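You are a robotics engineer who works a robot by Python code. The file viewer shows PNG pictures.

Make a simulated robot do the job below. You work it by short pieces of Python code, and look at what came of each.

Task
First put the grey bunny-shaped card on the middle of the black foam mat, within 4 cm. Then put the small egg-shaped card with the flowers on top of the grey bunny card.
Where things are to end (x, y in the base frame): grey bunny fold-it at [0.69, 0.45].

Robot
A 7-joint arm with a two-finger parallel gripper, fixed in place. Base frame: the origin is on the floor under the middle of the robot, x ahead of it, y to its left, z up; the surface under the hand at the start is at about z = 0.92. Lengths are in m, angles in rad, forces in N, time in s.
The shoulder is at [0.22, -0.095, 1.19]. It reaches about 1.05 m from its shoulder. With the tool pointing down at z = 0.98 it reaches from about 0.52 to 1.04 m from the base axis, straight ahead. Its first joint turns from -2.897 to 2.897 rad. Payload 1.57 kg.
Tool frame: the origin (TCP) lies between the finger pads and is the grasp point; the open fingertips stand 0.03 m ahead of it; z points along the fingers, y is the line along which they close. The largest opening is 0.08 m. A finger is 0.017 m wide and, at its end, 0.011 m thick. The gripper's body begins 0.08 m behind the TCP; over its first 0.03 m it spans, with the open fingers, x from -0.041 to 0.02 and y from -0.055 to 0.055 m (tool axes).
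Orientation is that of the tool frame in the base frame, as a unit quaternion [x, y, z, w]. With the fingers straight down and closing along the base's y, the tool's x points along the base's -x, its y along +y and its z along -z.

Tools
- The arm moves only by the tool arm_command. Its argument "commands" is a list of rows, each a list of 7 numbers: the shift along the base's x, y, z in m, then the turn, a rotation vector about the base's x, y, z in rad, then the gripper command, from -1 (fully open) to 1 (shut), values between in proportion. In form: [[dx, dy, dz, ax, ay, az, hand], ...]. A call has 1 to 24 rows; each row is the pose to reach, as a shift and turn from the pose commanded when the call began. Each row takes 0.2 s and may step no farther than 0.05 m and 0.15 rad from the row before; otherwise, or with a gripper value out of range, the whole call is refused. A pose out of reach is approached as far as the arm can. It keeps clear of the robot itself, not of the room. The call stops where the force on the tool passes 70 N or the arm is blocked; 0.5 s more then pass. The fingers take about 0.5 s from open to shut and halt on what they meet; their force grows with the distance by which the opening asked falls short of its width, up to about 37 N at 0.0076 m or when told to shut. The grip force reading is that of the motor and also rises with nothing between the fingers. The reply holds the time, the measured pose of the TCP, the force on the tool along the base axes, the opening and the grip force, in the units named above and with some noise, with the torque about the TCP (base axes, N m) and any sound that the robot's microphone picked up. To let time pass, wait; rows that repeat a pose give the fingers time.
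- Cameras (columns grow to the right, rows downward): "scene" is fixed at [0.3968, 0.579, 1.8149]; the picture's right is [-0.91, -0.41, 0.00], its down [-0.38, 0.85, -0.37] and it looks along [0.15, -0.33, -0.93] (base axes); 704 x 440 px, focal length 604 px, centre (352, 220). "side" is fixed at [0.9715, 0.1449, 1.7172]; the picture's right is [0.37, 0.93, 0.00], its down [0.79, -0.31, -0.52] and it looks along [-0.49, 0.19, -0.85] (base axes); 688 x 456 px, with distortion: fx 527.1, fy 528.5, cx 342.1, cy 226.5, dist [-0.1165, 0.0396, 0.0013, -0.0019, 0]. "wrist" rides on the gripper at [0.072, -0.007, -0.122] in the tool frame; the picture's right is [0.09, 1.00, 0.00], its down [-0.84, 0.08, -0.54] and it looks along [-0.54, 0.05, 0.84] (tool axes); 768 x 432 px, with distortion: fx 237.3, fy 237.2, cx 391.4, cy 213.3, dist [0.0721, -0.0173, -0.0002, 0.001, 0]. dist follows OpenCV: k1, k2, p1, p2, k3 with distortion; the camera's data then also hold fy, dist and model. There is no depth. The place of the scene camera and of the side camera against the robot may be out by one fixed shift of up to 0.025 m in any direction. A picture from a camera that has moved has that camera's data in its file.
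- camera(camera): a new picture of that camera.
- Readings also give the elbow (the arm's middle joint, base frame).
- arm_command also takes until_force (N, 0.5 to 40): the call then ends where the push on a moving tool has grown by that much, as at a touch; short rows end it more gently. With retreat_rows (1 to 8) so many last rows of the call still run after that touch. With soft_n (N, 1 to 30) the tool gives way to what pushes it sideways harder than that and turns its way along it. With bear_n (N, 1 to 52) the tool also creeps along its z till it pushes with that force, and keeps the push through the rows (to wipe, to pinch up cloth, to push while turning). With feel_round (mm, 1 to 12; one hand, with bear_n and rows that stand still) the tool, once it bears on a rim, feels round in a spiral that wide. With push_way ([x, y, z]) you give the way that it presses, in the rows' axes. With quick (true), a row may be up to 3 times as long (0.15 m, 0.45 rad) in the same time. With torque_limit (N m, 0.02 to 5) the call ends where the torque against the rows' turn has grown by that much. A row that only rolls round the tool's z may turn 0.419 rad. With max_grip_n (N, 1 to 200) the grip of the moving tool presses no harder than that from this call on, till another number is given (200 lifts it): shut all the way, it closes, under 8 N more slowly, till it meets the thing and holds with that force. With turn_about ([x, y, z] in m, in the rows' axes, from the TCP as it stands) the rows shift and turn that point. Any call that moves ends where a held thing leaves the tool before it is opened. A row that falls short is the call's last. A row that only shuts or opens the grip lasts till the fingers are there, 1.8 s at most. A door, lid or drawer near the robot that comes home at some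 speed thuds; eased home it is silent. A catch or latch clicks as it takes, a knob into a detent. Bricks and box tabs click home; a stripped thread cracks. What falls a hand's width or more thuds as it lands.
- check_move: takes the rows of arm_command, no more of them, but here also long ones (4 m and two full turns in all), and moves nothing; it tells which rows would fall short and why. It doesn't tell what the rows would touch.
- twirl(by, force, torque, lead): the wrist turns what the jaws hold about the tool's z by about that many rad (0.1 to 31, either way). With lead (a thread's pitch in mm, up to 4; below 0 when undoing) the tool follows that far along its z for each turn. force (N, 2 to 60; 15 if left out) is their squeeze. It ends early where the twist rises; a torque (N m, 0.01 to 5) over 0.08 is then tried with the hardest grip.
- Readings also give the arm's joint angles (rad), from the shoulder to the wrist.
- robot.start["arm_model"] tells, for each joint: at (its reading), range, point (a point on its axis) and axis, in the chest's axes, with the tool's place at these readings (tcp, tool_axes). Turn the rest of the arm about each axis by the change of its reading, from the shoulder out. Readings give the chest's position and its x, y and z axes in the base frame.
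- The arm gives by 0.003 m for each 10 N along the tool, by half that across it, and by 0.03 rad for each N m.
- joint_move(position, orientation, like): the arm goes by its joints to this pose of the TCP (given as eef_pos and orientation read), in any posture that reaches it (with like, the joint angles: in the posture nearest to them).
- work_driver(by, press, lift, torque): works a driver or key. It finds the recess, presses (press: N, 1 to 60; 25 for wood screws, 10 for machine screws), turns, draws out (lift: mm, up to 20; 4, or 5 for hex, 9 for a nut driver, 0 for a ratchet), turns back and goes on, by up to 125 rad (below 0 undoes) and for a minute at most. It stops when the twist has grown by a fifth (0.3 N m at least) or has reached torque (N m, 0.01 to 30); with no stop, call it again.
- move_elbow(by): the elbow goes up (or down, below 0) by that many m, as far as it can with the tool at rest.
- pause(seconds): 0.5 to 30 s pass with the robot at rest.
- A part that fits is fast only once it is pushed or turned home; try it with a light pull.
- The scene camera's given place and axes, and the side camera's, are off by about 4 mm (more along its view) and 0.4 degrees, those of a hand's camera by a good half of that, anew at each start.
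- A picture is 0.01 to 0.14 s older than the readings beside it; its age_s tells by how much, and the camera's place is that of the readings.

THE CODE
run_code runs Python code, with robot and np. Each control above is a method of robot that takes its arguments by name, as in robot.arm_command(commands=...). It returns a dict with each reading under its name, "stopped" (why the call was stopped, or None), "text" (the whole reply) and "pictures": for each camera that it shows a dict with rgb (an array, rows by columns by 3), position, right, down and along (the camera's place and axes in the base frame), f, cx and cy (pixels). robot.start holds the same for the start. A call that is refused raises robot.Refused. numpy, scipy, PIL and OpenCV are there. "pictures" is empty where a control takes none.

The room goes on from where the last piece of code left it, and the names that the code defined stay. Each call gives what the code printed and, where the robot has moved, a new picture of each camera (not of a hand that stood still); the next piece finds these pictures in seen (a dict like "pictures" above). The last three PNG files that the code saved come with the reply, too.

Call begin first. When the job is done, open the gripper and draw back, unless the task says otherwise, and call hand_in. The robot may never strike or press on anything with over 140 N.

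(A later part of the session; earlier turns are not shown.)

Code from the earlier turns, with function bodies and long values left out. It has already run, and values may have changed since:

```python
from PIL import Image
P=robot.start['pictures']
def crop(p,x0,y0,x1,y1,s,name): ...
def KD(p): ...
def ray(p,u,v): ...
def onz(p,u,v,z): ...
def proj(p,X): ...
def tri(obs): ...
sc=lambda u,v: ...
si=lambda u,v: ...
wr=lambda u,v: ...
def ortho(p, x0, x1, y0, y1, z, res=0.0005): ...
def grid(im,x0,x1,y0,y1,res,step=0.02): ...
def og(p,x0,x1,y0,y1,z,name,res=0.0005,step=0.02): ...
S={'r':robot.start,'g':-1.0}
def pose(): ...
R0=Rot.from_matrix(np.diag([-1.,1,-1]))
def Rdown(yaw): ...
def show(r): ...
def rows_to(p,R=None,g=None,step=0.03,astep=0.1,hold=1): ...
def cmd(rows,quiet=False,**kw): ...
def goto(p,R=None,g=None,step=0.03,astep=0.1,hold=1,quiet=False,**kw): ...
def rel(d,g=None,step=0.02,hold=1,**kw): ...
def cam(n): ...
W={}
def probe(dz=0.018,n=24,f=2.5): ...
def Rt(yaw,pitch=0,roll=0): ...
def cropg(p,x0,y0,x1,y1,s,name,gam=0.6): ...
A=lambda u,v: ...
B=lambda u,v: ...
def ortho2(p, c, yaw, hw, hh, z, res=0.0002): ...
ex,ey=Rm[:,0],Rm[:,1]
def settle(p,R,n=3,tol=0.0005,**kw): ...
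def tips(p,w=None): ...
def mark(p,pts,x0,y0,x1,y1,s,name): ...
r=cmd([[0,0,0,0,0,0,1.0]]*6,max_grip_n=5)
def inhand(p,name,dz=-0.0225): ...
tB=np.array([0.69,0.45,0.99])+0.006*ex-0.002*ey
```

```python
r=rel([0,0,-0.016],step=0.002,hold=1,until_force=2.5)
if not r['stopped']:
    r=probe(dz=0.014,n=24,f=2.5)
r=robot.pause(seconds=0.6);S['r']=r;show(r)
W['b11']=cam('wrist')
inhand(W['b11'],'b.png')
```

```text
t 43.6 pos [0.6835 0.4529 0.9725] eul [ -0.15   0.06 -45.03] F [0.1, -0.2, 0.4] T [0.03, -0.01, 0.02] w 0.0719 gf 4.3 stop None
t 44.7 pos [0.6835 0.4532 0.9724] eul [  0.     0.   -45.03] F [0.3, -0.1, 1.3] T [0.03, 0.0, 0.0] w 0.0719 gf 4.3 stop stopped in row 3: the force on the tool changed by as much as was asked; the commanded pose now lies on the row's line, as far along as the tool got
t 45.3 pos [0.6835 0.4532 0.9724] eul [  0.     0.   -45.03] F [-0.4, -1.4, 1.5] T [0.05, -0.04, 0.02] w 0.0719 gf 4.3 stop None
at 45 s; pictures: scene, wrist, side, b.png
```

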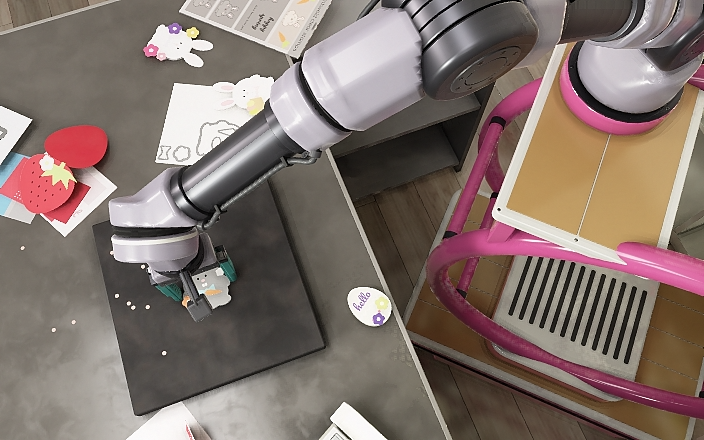

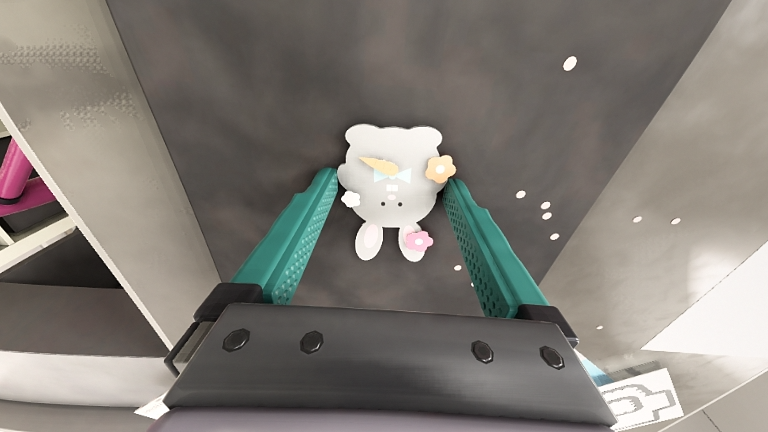

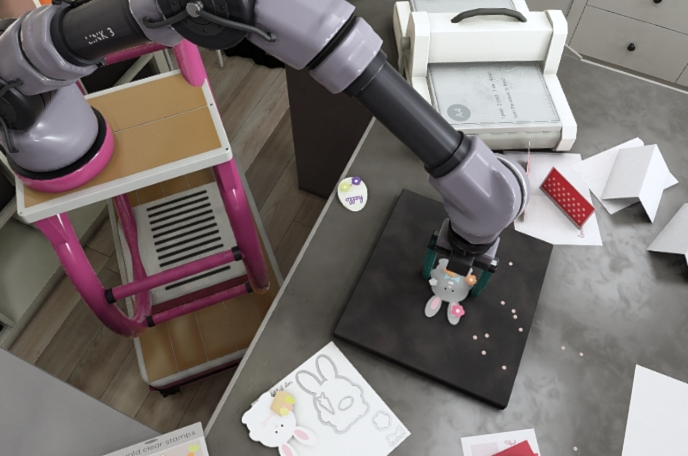

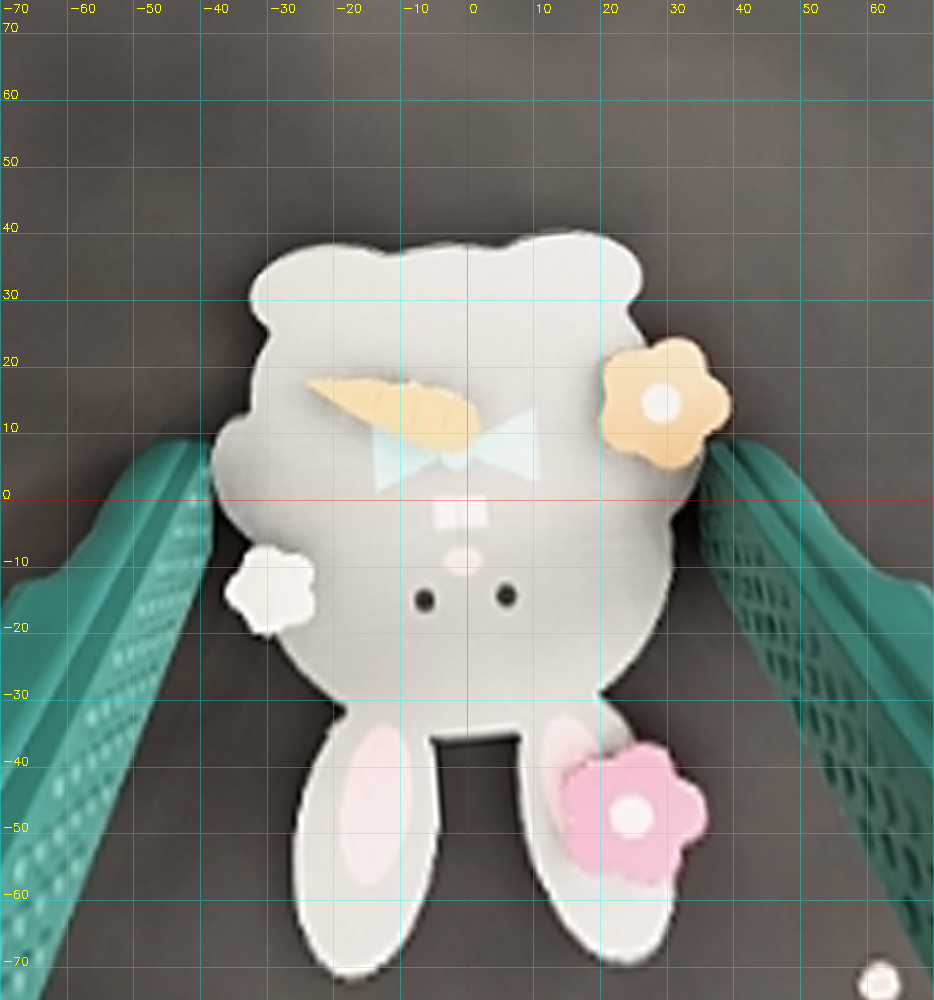

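```python
r=cmd([[0,0,0,0,0,0,1.0]]*4);print([l for l in r['text'].split('\n') if 'mean' in l])
cmd([[0,0,0,0,0,0,-1.0]]*5)
W['b12']=cam('wrist')
rel([0,0,0.014],step=0.002,hold=1)
W['b13']=cam('wrist')
rel([0,0,0.04],step=0.01,hold=2)
W['b14']=cam('wrist')
Image.fromarray(ortho2(W['b13'],[0.69,0.45],-45,0.07,0.075,0.949,0.00015)).save('a.png')
Image.fromarray(ortho2(W['b14'],[0.69,0.45],-45,0.07,0.075,0.949,0.00015)).save('b.png')
```

```text
t 46.1 pos [0.6835 0.4532 0.9724] eul [  0.     0.   -45.03] F [-0.5, -0.5, 1.7] T [0.05, 0.02, 0.01] w 0.0719 gf 4.5 stop None
['mean force: [-0.19, -0.66, 1.11]']
t 47.7 pos [0.6835 0.4534 0.9724] eul [  0.     0.   -45.03] F [-0.7, -1.0, 0.5] T [0.07, -0.04, -0.02] w 0.0798 gf 0.1 stop None
t 49.4 pos [0.6831 0.4525 0.9866] eul [  0.     0.   -45.03] F [-0.1, 0.0, 1.0] T [0.0, 0.0, -0.02] w 0.0799 gf 0.1 stop None
t 50.7 pos [0.683  0.4532 1.0256] eul [ -0.15   0.06 -45.03] F [1.4, 0.0, 0.6] T [-0.02, 0.04, -0.01] w 0.0799 gf 0.0 stop None
at 51 s; pictures: scene, wrist, side, a.png, b.png
```

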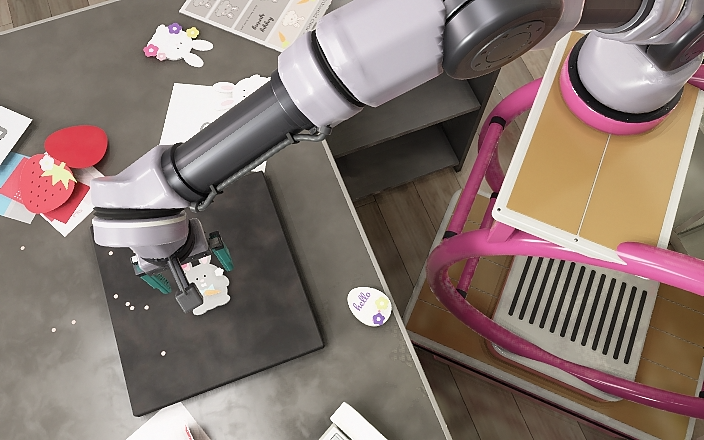

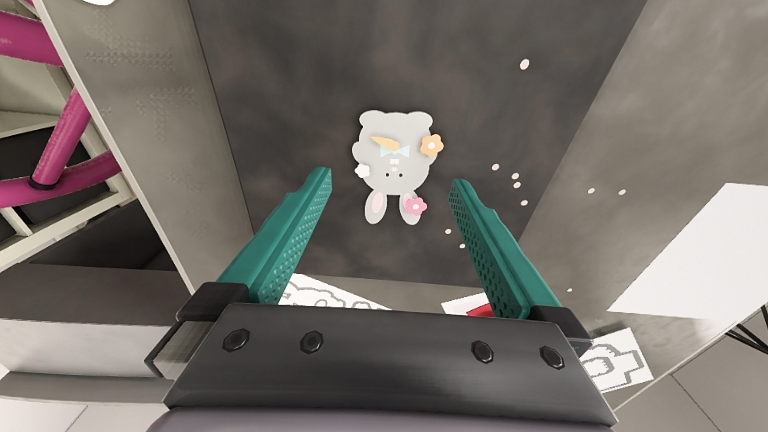

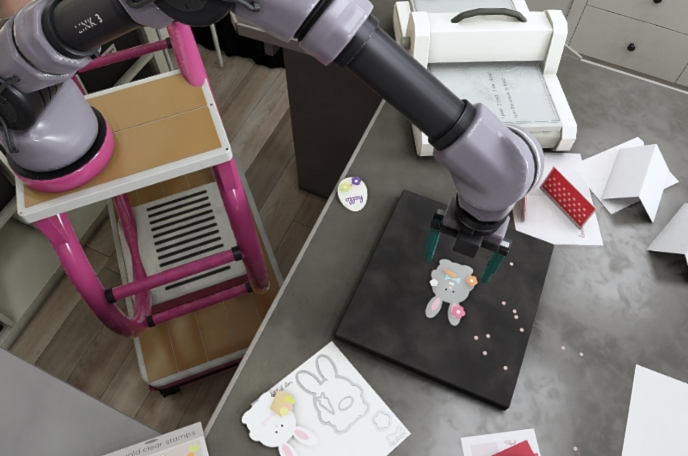

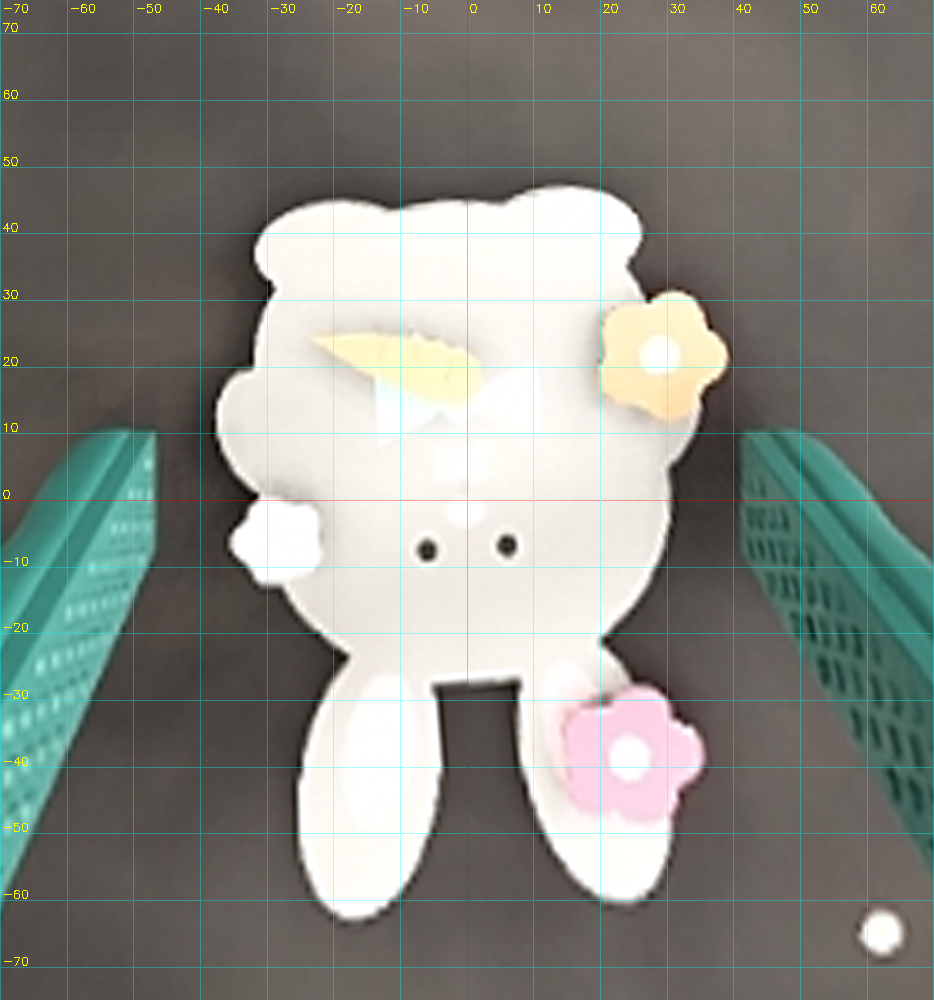

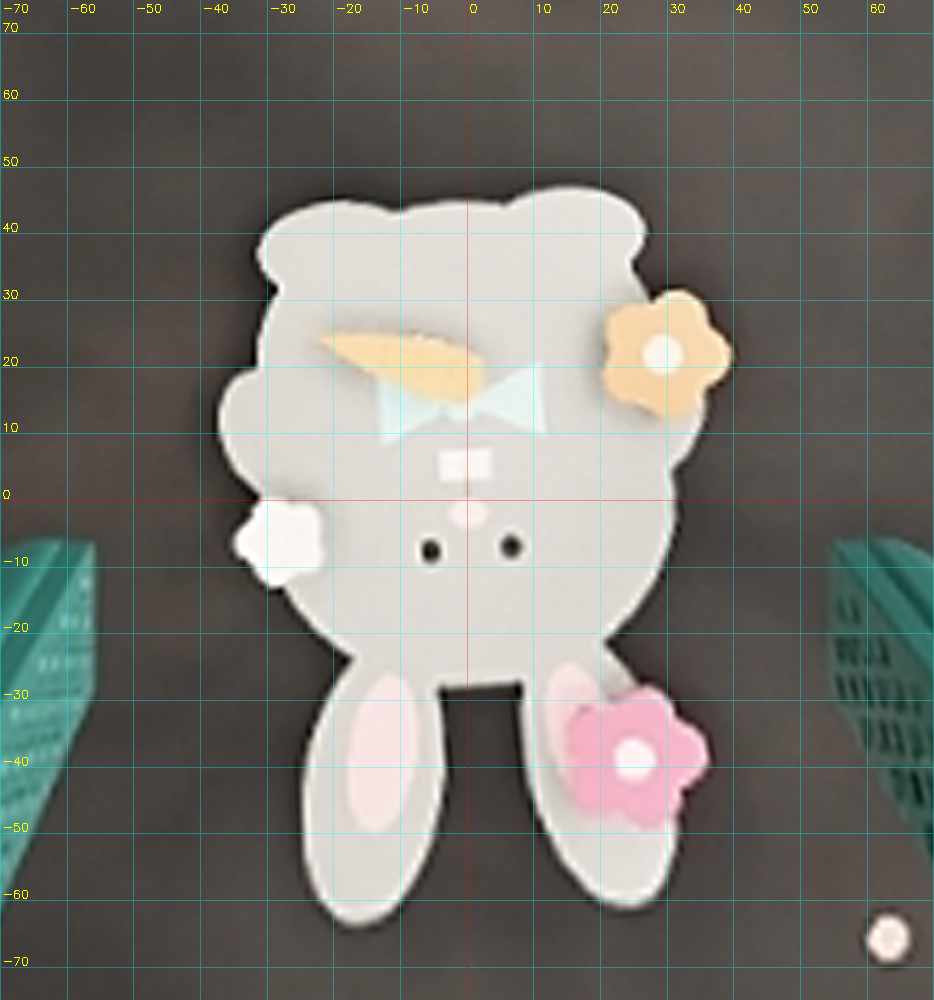

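```python
tgt=[0.447,0.381,1.03]
print(robot.check_move(commands=[[float(x) for x in r_] for r_ in rows_to(tgt,Rdown(-5))])['text'])
goto(tgt,Rdown(-5),step=0.02,hold=2)
W['e1']=cam('wrist')
goto([0.447,0.381,0.98],Rdown(-5),step=0.01,hold=2)
W['e2']=cam('wrist')
print(S['r']['joint angles'])
Image.fromarray(ortho2(W['e1'],[0.447,0.381],-5,0.07,0.075,0.926,0.00015)).save('a.png')
Image.fromarray(ortho2(W['e2'],[0.447,0.381],-5,0.07,0.075,0.926,0.00015)).save('b.png')
```

```text
every row is in reach
t 54.0 pos [0.4487 0.3803 1.0328] eul [ 0.45  0.25 -5.27] F [0.1, 0.3, 0.7] T [-0.02, 0.0, 0.01] w 0.0799 gf 0.2 stop None
t 55.8 pos [0.4456 0.3815 0.9795] eul [-0.11 -0.12 -5.27] F [1.0, -0.4, 0.3] T [-0.02, -0.04, -0.01] w 0.0799 gf 0.1 stop None
[-1.141, 0.642, -0.014, 1.958, -0.15, 0.628, 1.049]
at 56 s; pictures: scene, wrist, side, a.png, b.png
```

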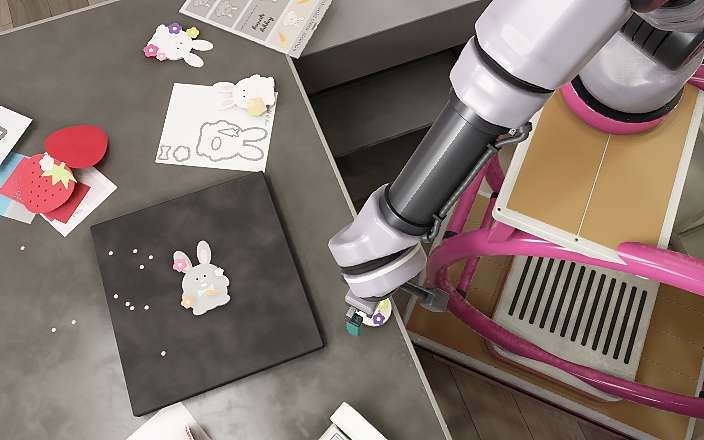

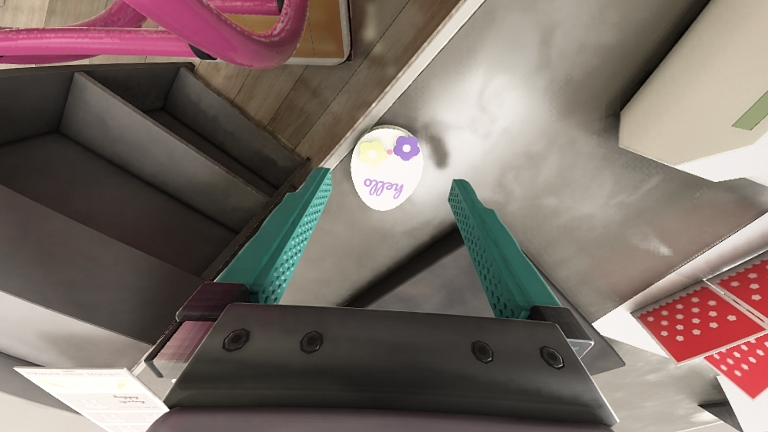

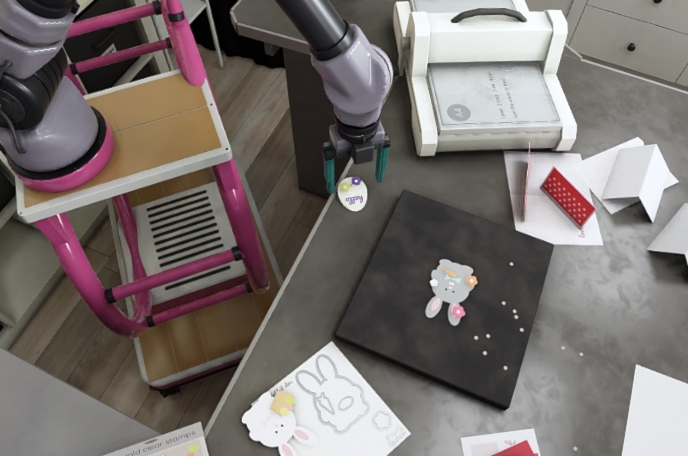

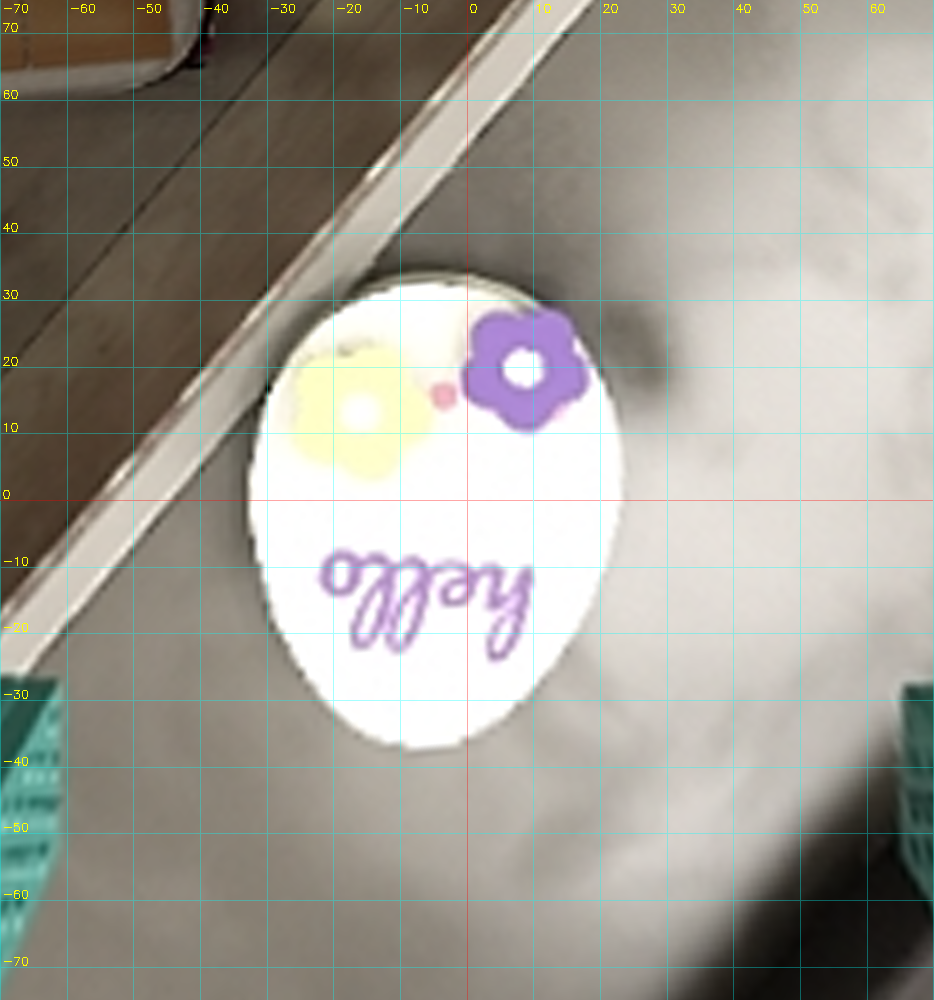

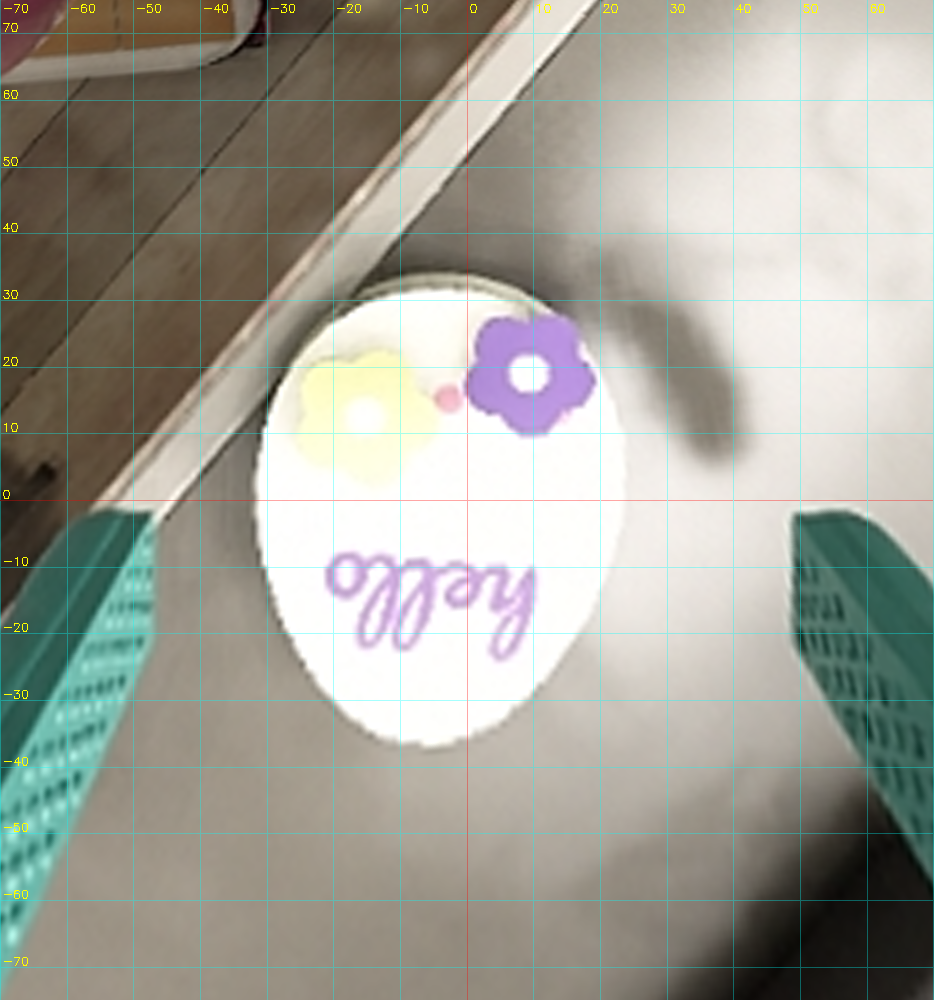

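```python
YE=-6.5
Re=Rdown(-5).as_matrix()
gE=np.array([0.447,0.381,0])+0.002*Re[:,0]-0.0048*Re[:,1]
settle(np.array([gE[0],gE[1],0.962]),Rdown(YE),g=-0.8)
W['e3']=cam('wrist')
Image.fromarray(ortho2(W['e3'],pose()[0],YE,0.07,0.075,0.926,0.00015)).save('b.png')
cropg(W['e3'],330,110,450,240,8,'a.png',1.5)
```

```text
t 58.8 pos [0.4444 0.3759 0.9631] eul [ 0.36 -0.21 -6.42] F [-0.3, 0.3, 0.6] T [-0.01, 0.01, 0.04] w 0.0719 gf 0.1 stop None
at 59 s; pictures: scene, wrist, side, b.png, a.png
```

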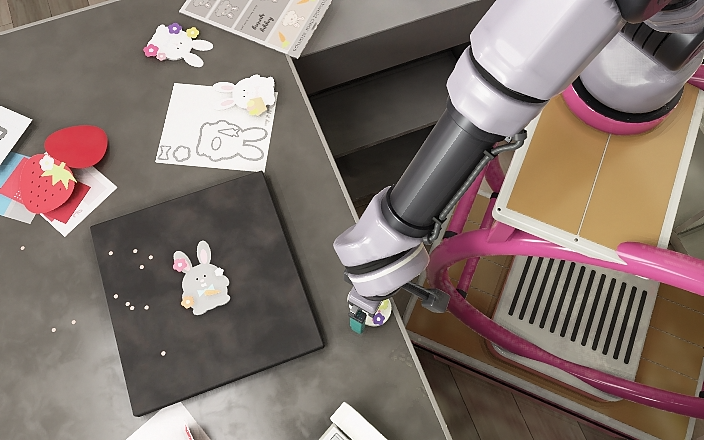

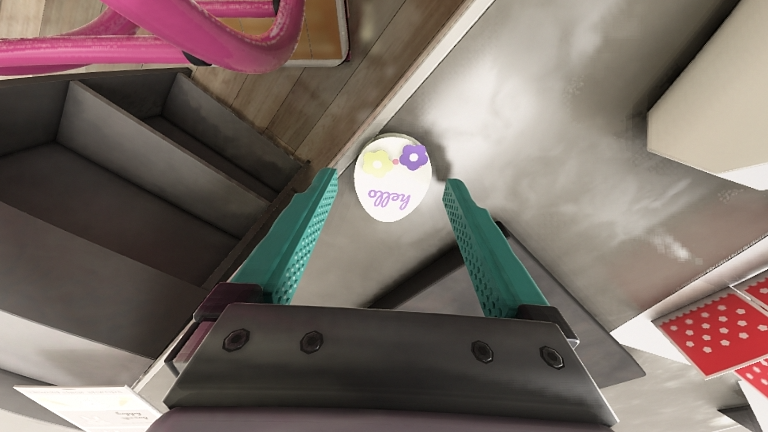

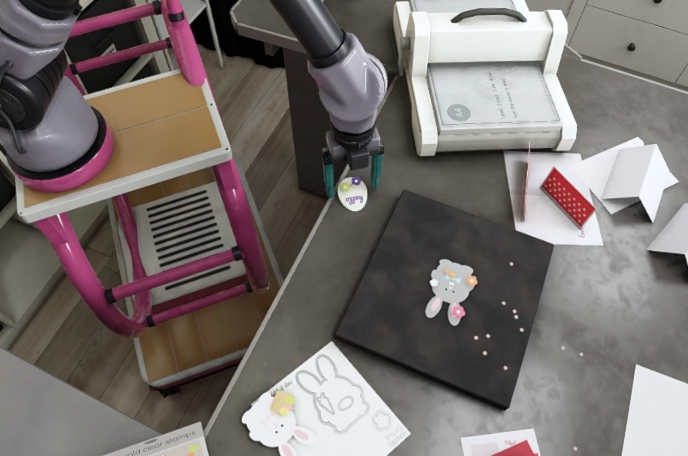

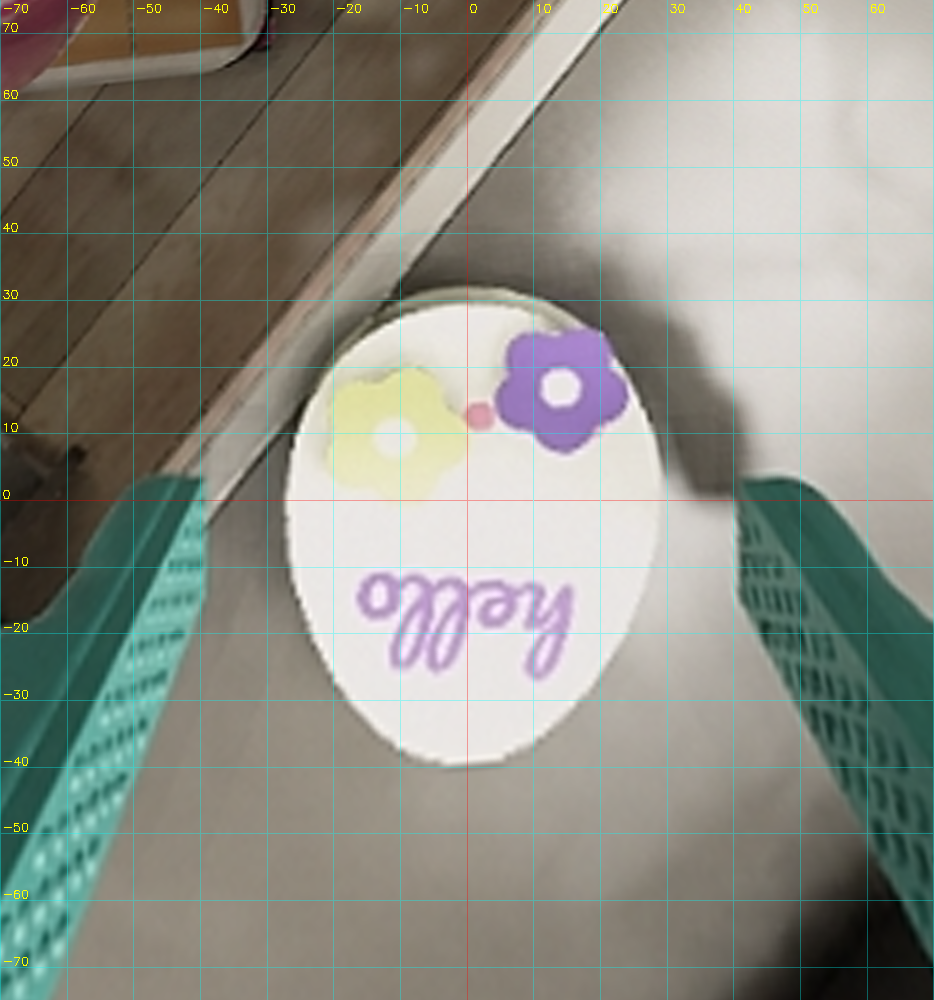

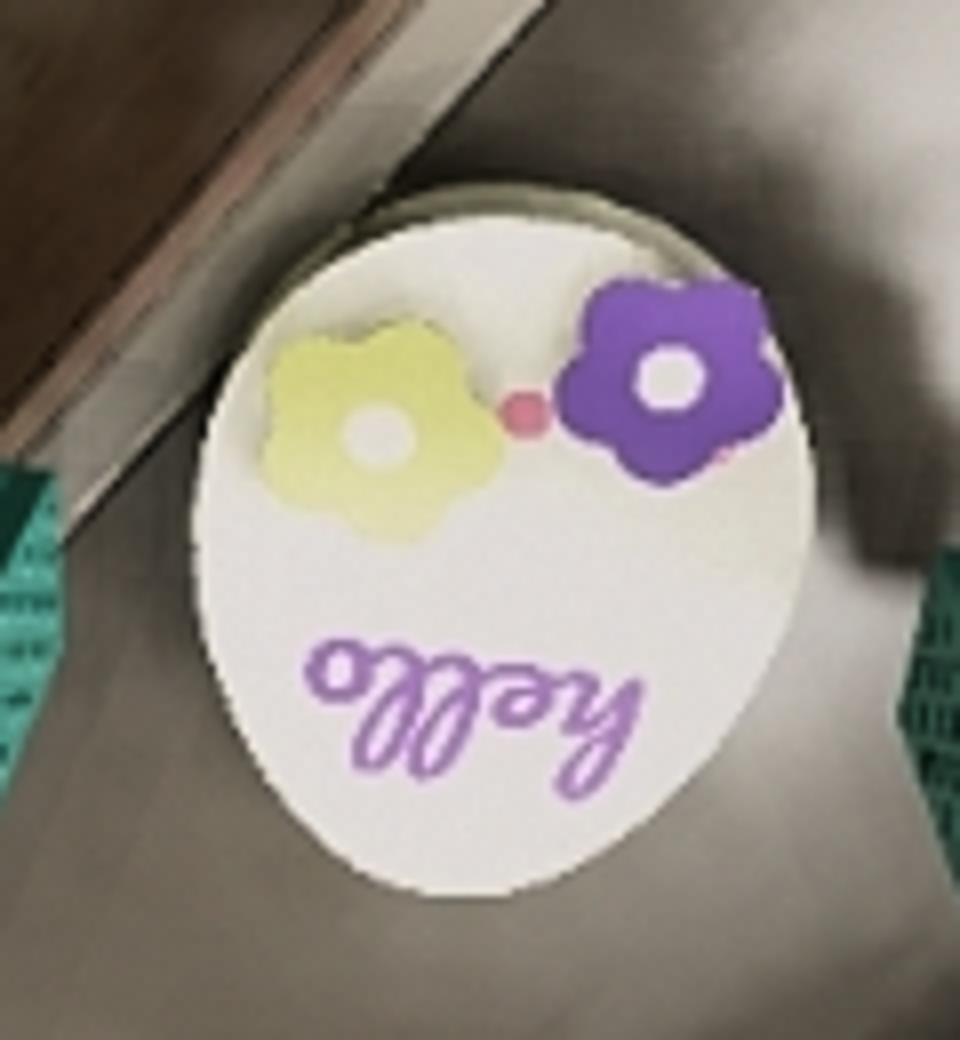

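```python
r=rel([0,0,-0.007],step=0.0015,hold=1,until_force=2.5)
if not r['stopped']:
    r=probe(dz=0.009,n=20,f=2.5)
zc=pose()[0][2]
rel([0,0,0.0008],hold=3)
W['e4']=cam('wrist')
Image.fromarray(ortho2(W['e4'],pose()[0],YE,0.07,0.075,0.926,0.00015)).save('b.png')
```

```text
t 60.2 pos [0.4447 0.3757 0.9575] eul [ 0.36 -0.21 -6.42] F [-0.9, 0.4, 0.3] T [0.03, -0.03, 0.0] w 0.0719 gf 0.0 stop None
t 64.4 pos [0.4457 0.3762 0.9513] eul [ 0.24 -0.22 -6.42] F [0.3, -0.1, -0.5] T [-0.04, 0.03, 0.01] w 0.0719 gf 0.0 stop stopped in row 19: the force on the tool changed by as much as was asked; the commanded pose now lies on the row's line, as far along as the tool got
t 65.3 pos [0.4457 0.3761 0.9513] eul [ 0.36 -0.32 -6.54] F [0.2, -0.3, 0.1] T [-0.01, -0.01, -0.02] w 0.0719 gf 0.1 stop None
at 65 s; pictures: scene, wrist, side, b.png
```

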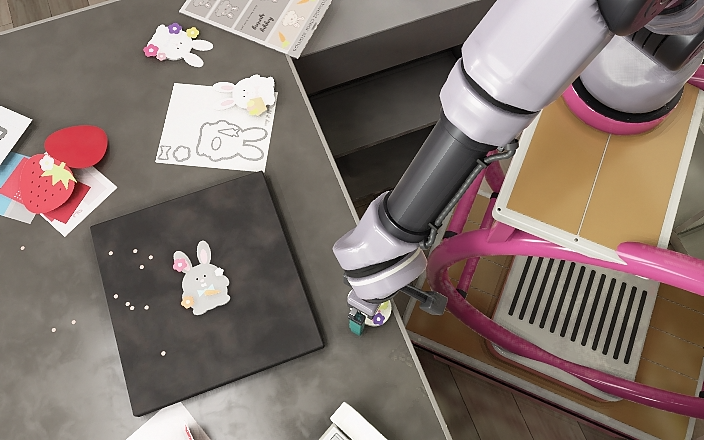

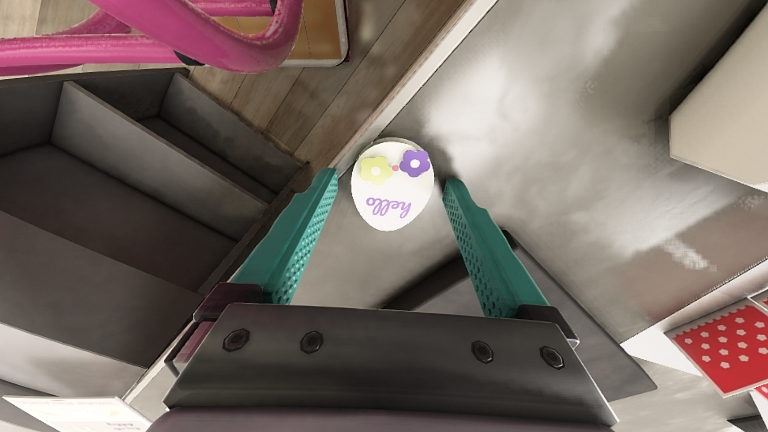

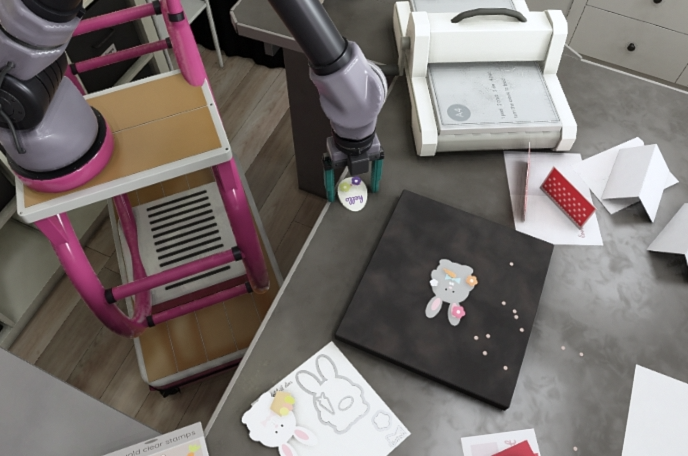

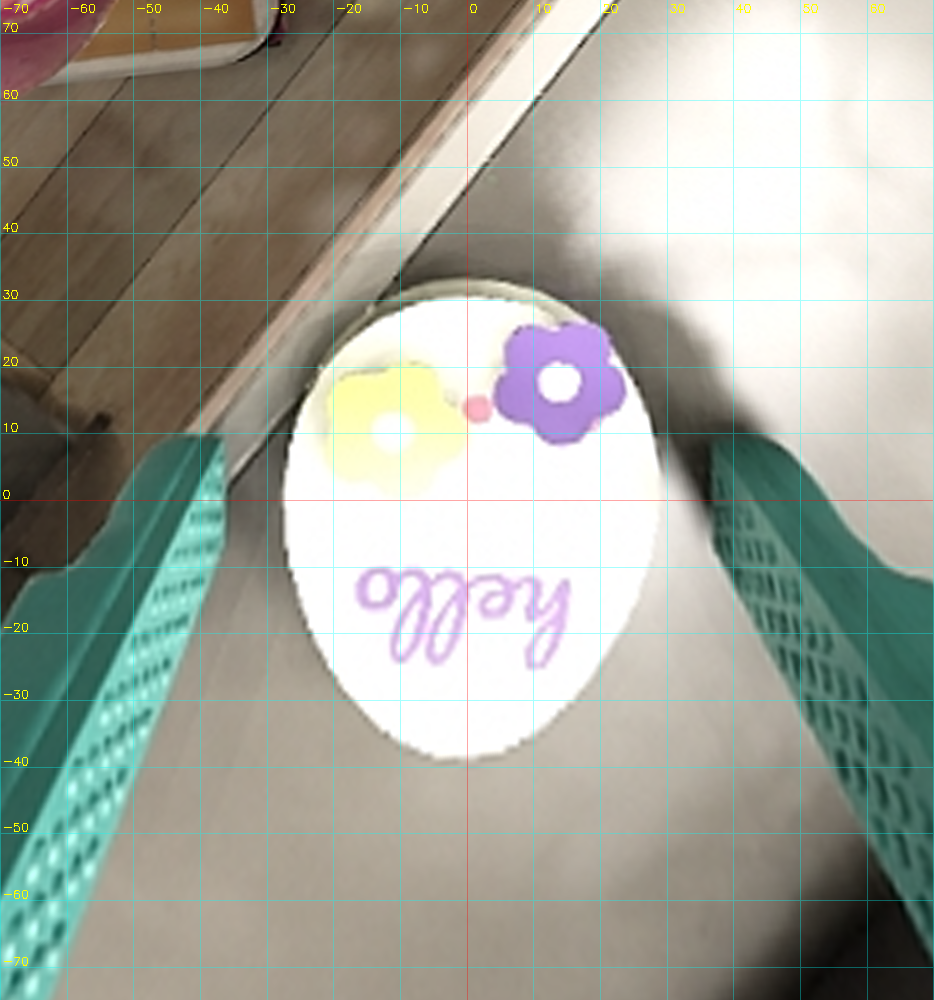

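```python
r=cmd([[0,0,0,0,0,0,1.0]]*6,max_grip_n=5)
r=cmd([[0,0,0,0,0,0,1.0]]*3)
W['e5']=cam('wrist');inhand(W['e5'],'a.png',-0.0245)
if 0.05<r['gripper_width']<0.06:
    rel([0,0,0.008],step=0.002,hold=4)
    W['e6']=cam('wrist');inhand(W['e6'],'b.png',-0.0245)
```

```text
t 68.5 pos [0.4457 0.3761 0.9508] eul [ 0.11  0.01 -6.54] F [-0.1, -0.5, -0.2] T [0.02, 0.02, 0.02] w 0.0525 gf 5.6 stop None
t 69.2 pos [0.4457 0.3761 0.9508] eul [ 0.11  0.01 -6.54] F [0.4, -0.2, 0.5] T [0.01, -0.01, 0.0] w 0.0525 gf 5.8 stop None
t 71.4 pos [0.4442 0.3759 0.9593] eul [ 0.36 -0.21 -6.42] F [-0.1, -0.6, -0.1] T [-0.01, 0.03, 0.0] w 0.0484 gf 0.0 stop None
at 72 s; pictures: scene, wrist, side, a.png, b.png
```

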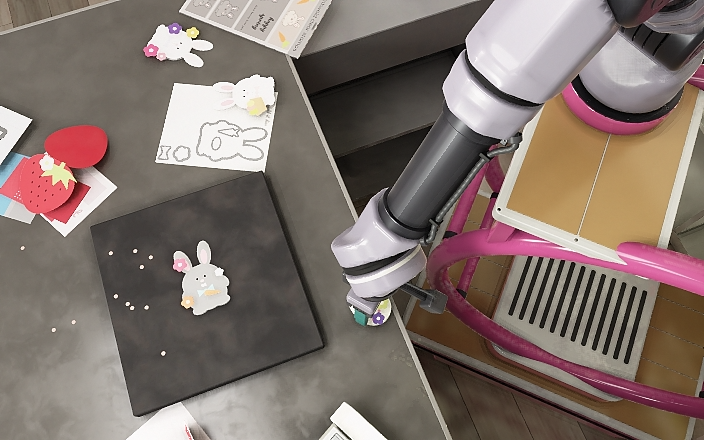

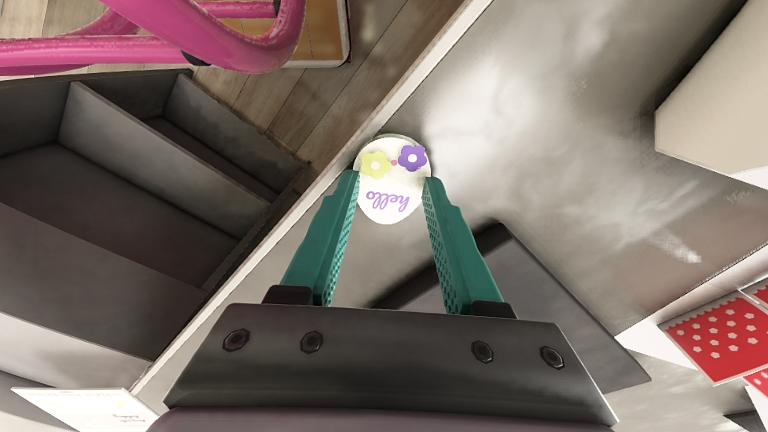

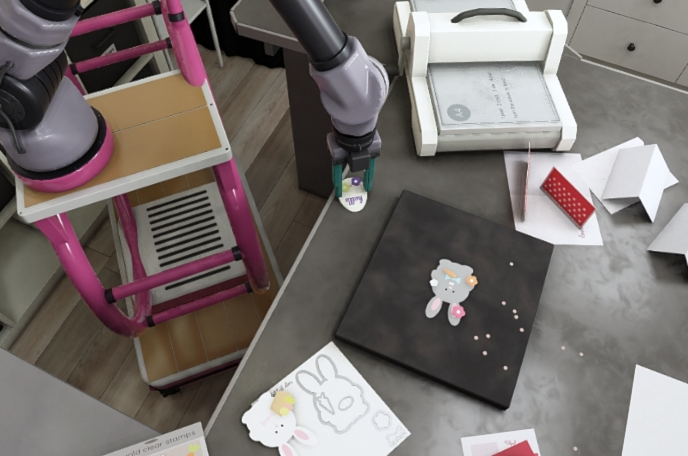

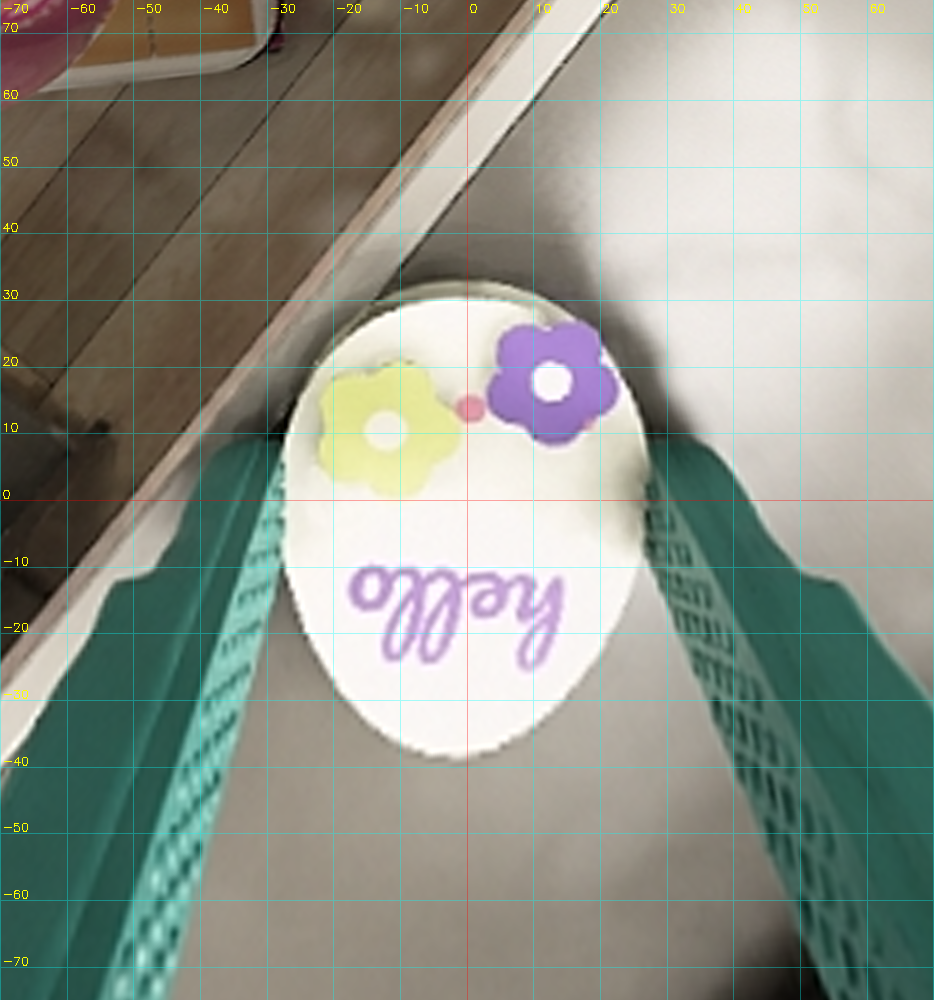

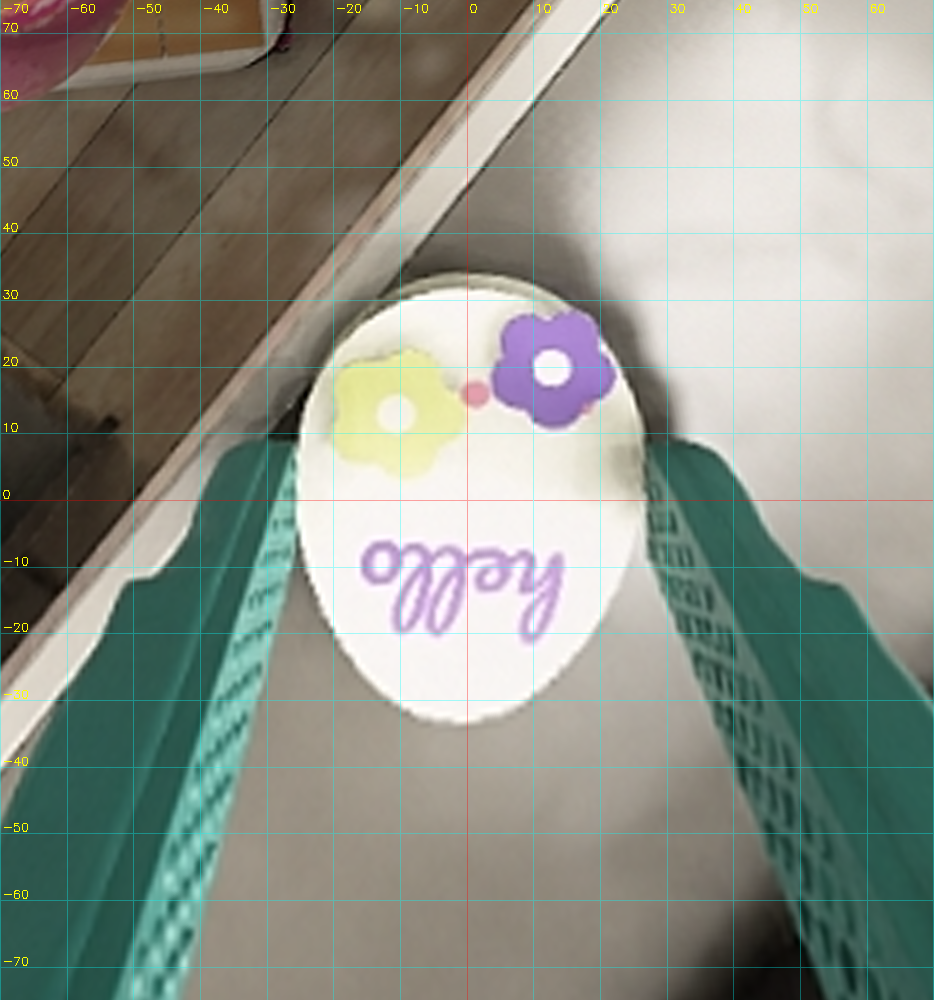

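```python
print(S['r']['text'])
cmd([[0,0,0,0,0,0,-1.0]]*4)
rel([0,0,0.025],step=0.01)
tgt=[0.455,0.376,0.975]
Rl=Rt(-45,-35)
print(robot.check_move(commands=[[float(x) for x in r_] for r_ in rows_to(tgt,Rl)])['text'])
print('cam',np.array(tgt)+Rl.apply([0.072,-0.007,-0.122]),'wrist',np.array(tgt)+Rl.apply([0,0,-0.225]))
for n,pts in (('machine corner',[(P['scene'],345,402),(P['side'],418,140)]),):
    print(n,tri(pts))
```

```text
t: 71.4
eef_pos: [0.4442, 0.3759, 0.9593]
orientation: [0.056, 0.998, 0.003, 0.002]
contact_force: [-0.1, -0.6, -0.1]
mean force: [0.07, -0.12, -0.16]
torque: [-0.01, 0.03, 0.0]
gripper_width: 0.0484
grasp_force: 0.0
joint angles: [-1.141, 0.67, -0.019, 1.977, -0.124, 0.565, 1.079]
elbow: [0.35, 0.1806, 1.5081]
joints allow a turn about the tool's z of: [3.84, -4.887]
chest position: [0.2223, 0.0005, 1.1886]
chest axes: [[1.0, 0.0, -0.0008], [0.0, 1.0, -0.0005], [0.0008, 0.0005, 1.0]]
t 75.9 pos [0.4444 0.3759 0.9594] eul [ 0.47 -0.2  -6.54] F [-0.5, -0.5, -0.5] T [-0.01, 0.0, -0.03] w 0.0802 gf 0.0 stop None
t 76.9 pos [0.4448 0.3766 0.9837] eul [ 0.47 -0.2  -6.54] F [0.2, -0.3, -0.8] T [0.04, 0.0, -0.01] w 0.0802 gf 0.1 stop None
every row is in reach
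cam [0.3589 0.4622 1.0336] wrist [0.3637 0.4673 1.1593]
machine corner (array([0.4302, 0.5163, 0.9781]), [0.00554129203669931, 0.005541292036699184])
at 77 s; pictures: scene, wrist, side
```

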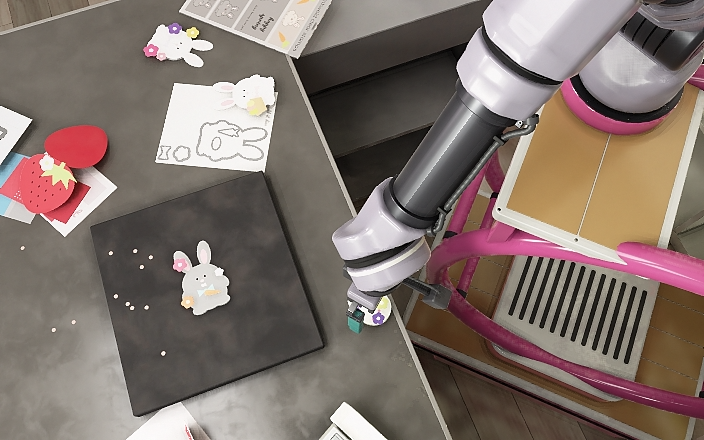

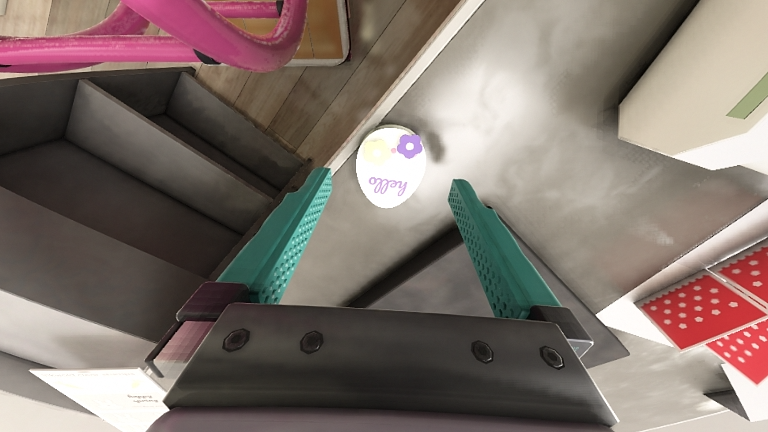

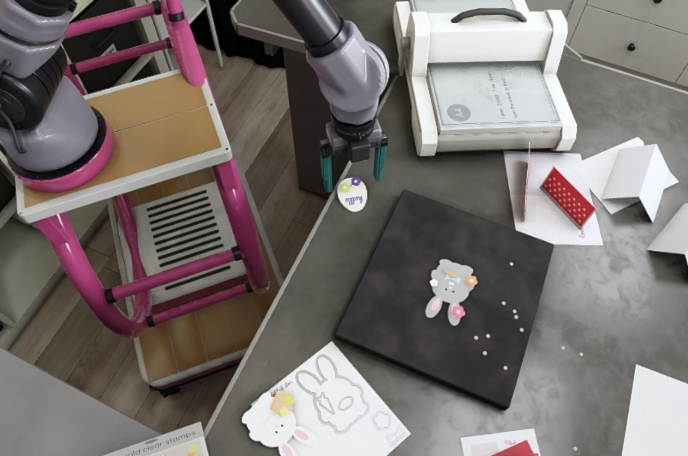

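```python
tgt=[0.452,0.375,0.968]
Rl=Rt(0,-35)
print(robot.check_move(commands=[[float(x) for x in r_] for r_ in rows_to(tgt,Rl)])['text'])
print('cam',np.array(tgt)+Rl.apply([0.072,-0.007,-0.122]),'wrist',np.array(tgt)+Rl.apply([0,0,-0.225]))
goto([0.452,0.375,0.985],Rl,hold=1,until_force=8)
goto(tgt,Rl,step=0.006,hold=2,until_force=4)
W['e7']=cam('wrist')
cropg(W['e7'],325,85,465,205,8,'a.png',1.0)
```

```text
every row is in reach
cam [0.323  0.368  1.0266] wrist [0.3229 0.375  1.1523]
t 78.9 pos [0.4519 0.3757 0.9874] eul [ -0.31 -35.02   0.22] F [0.5, 0.4, 0.1] T [0.01, 0.01, 0.02] w 0.0802 gf 0.0 stop None
t 80.5 pos [0.4526 0.3733 0.966 ] eul [ -0.31 -35.02   0.22] F [-0.9, 0.1, 0.4] T [0.03, -0.03, 0.02] w 0.0802 gf 0.0 stop None
at 81 s; pictures: scene, wrist, side, a.png
```

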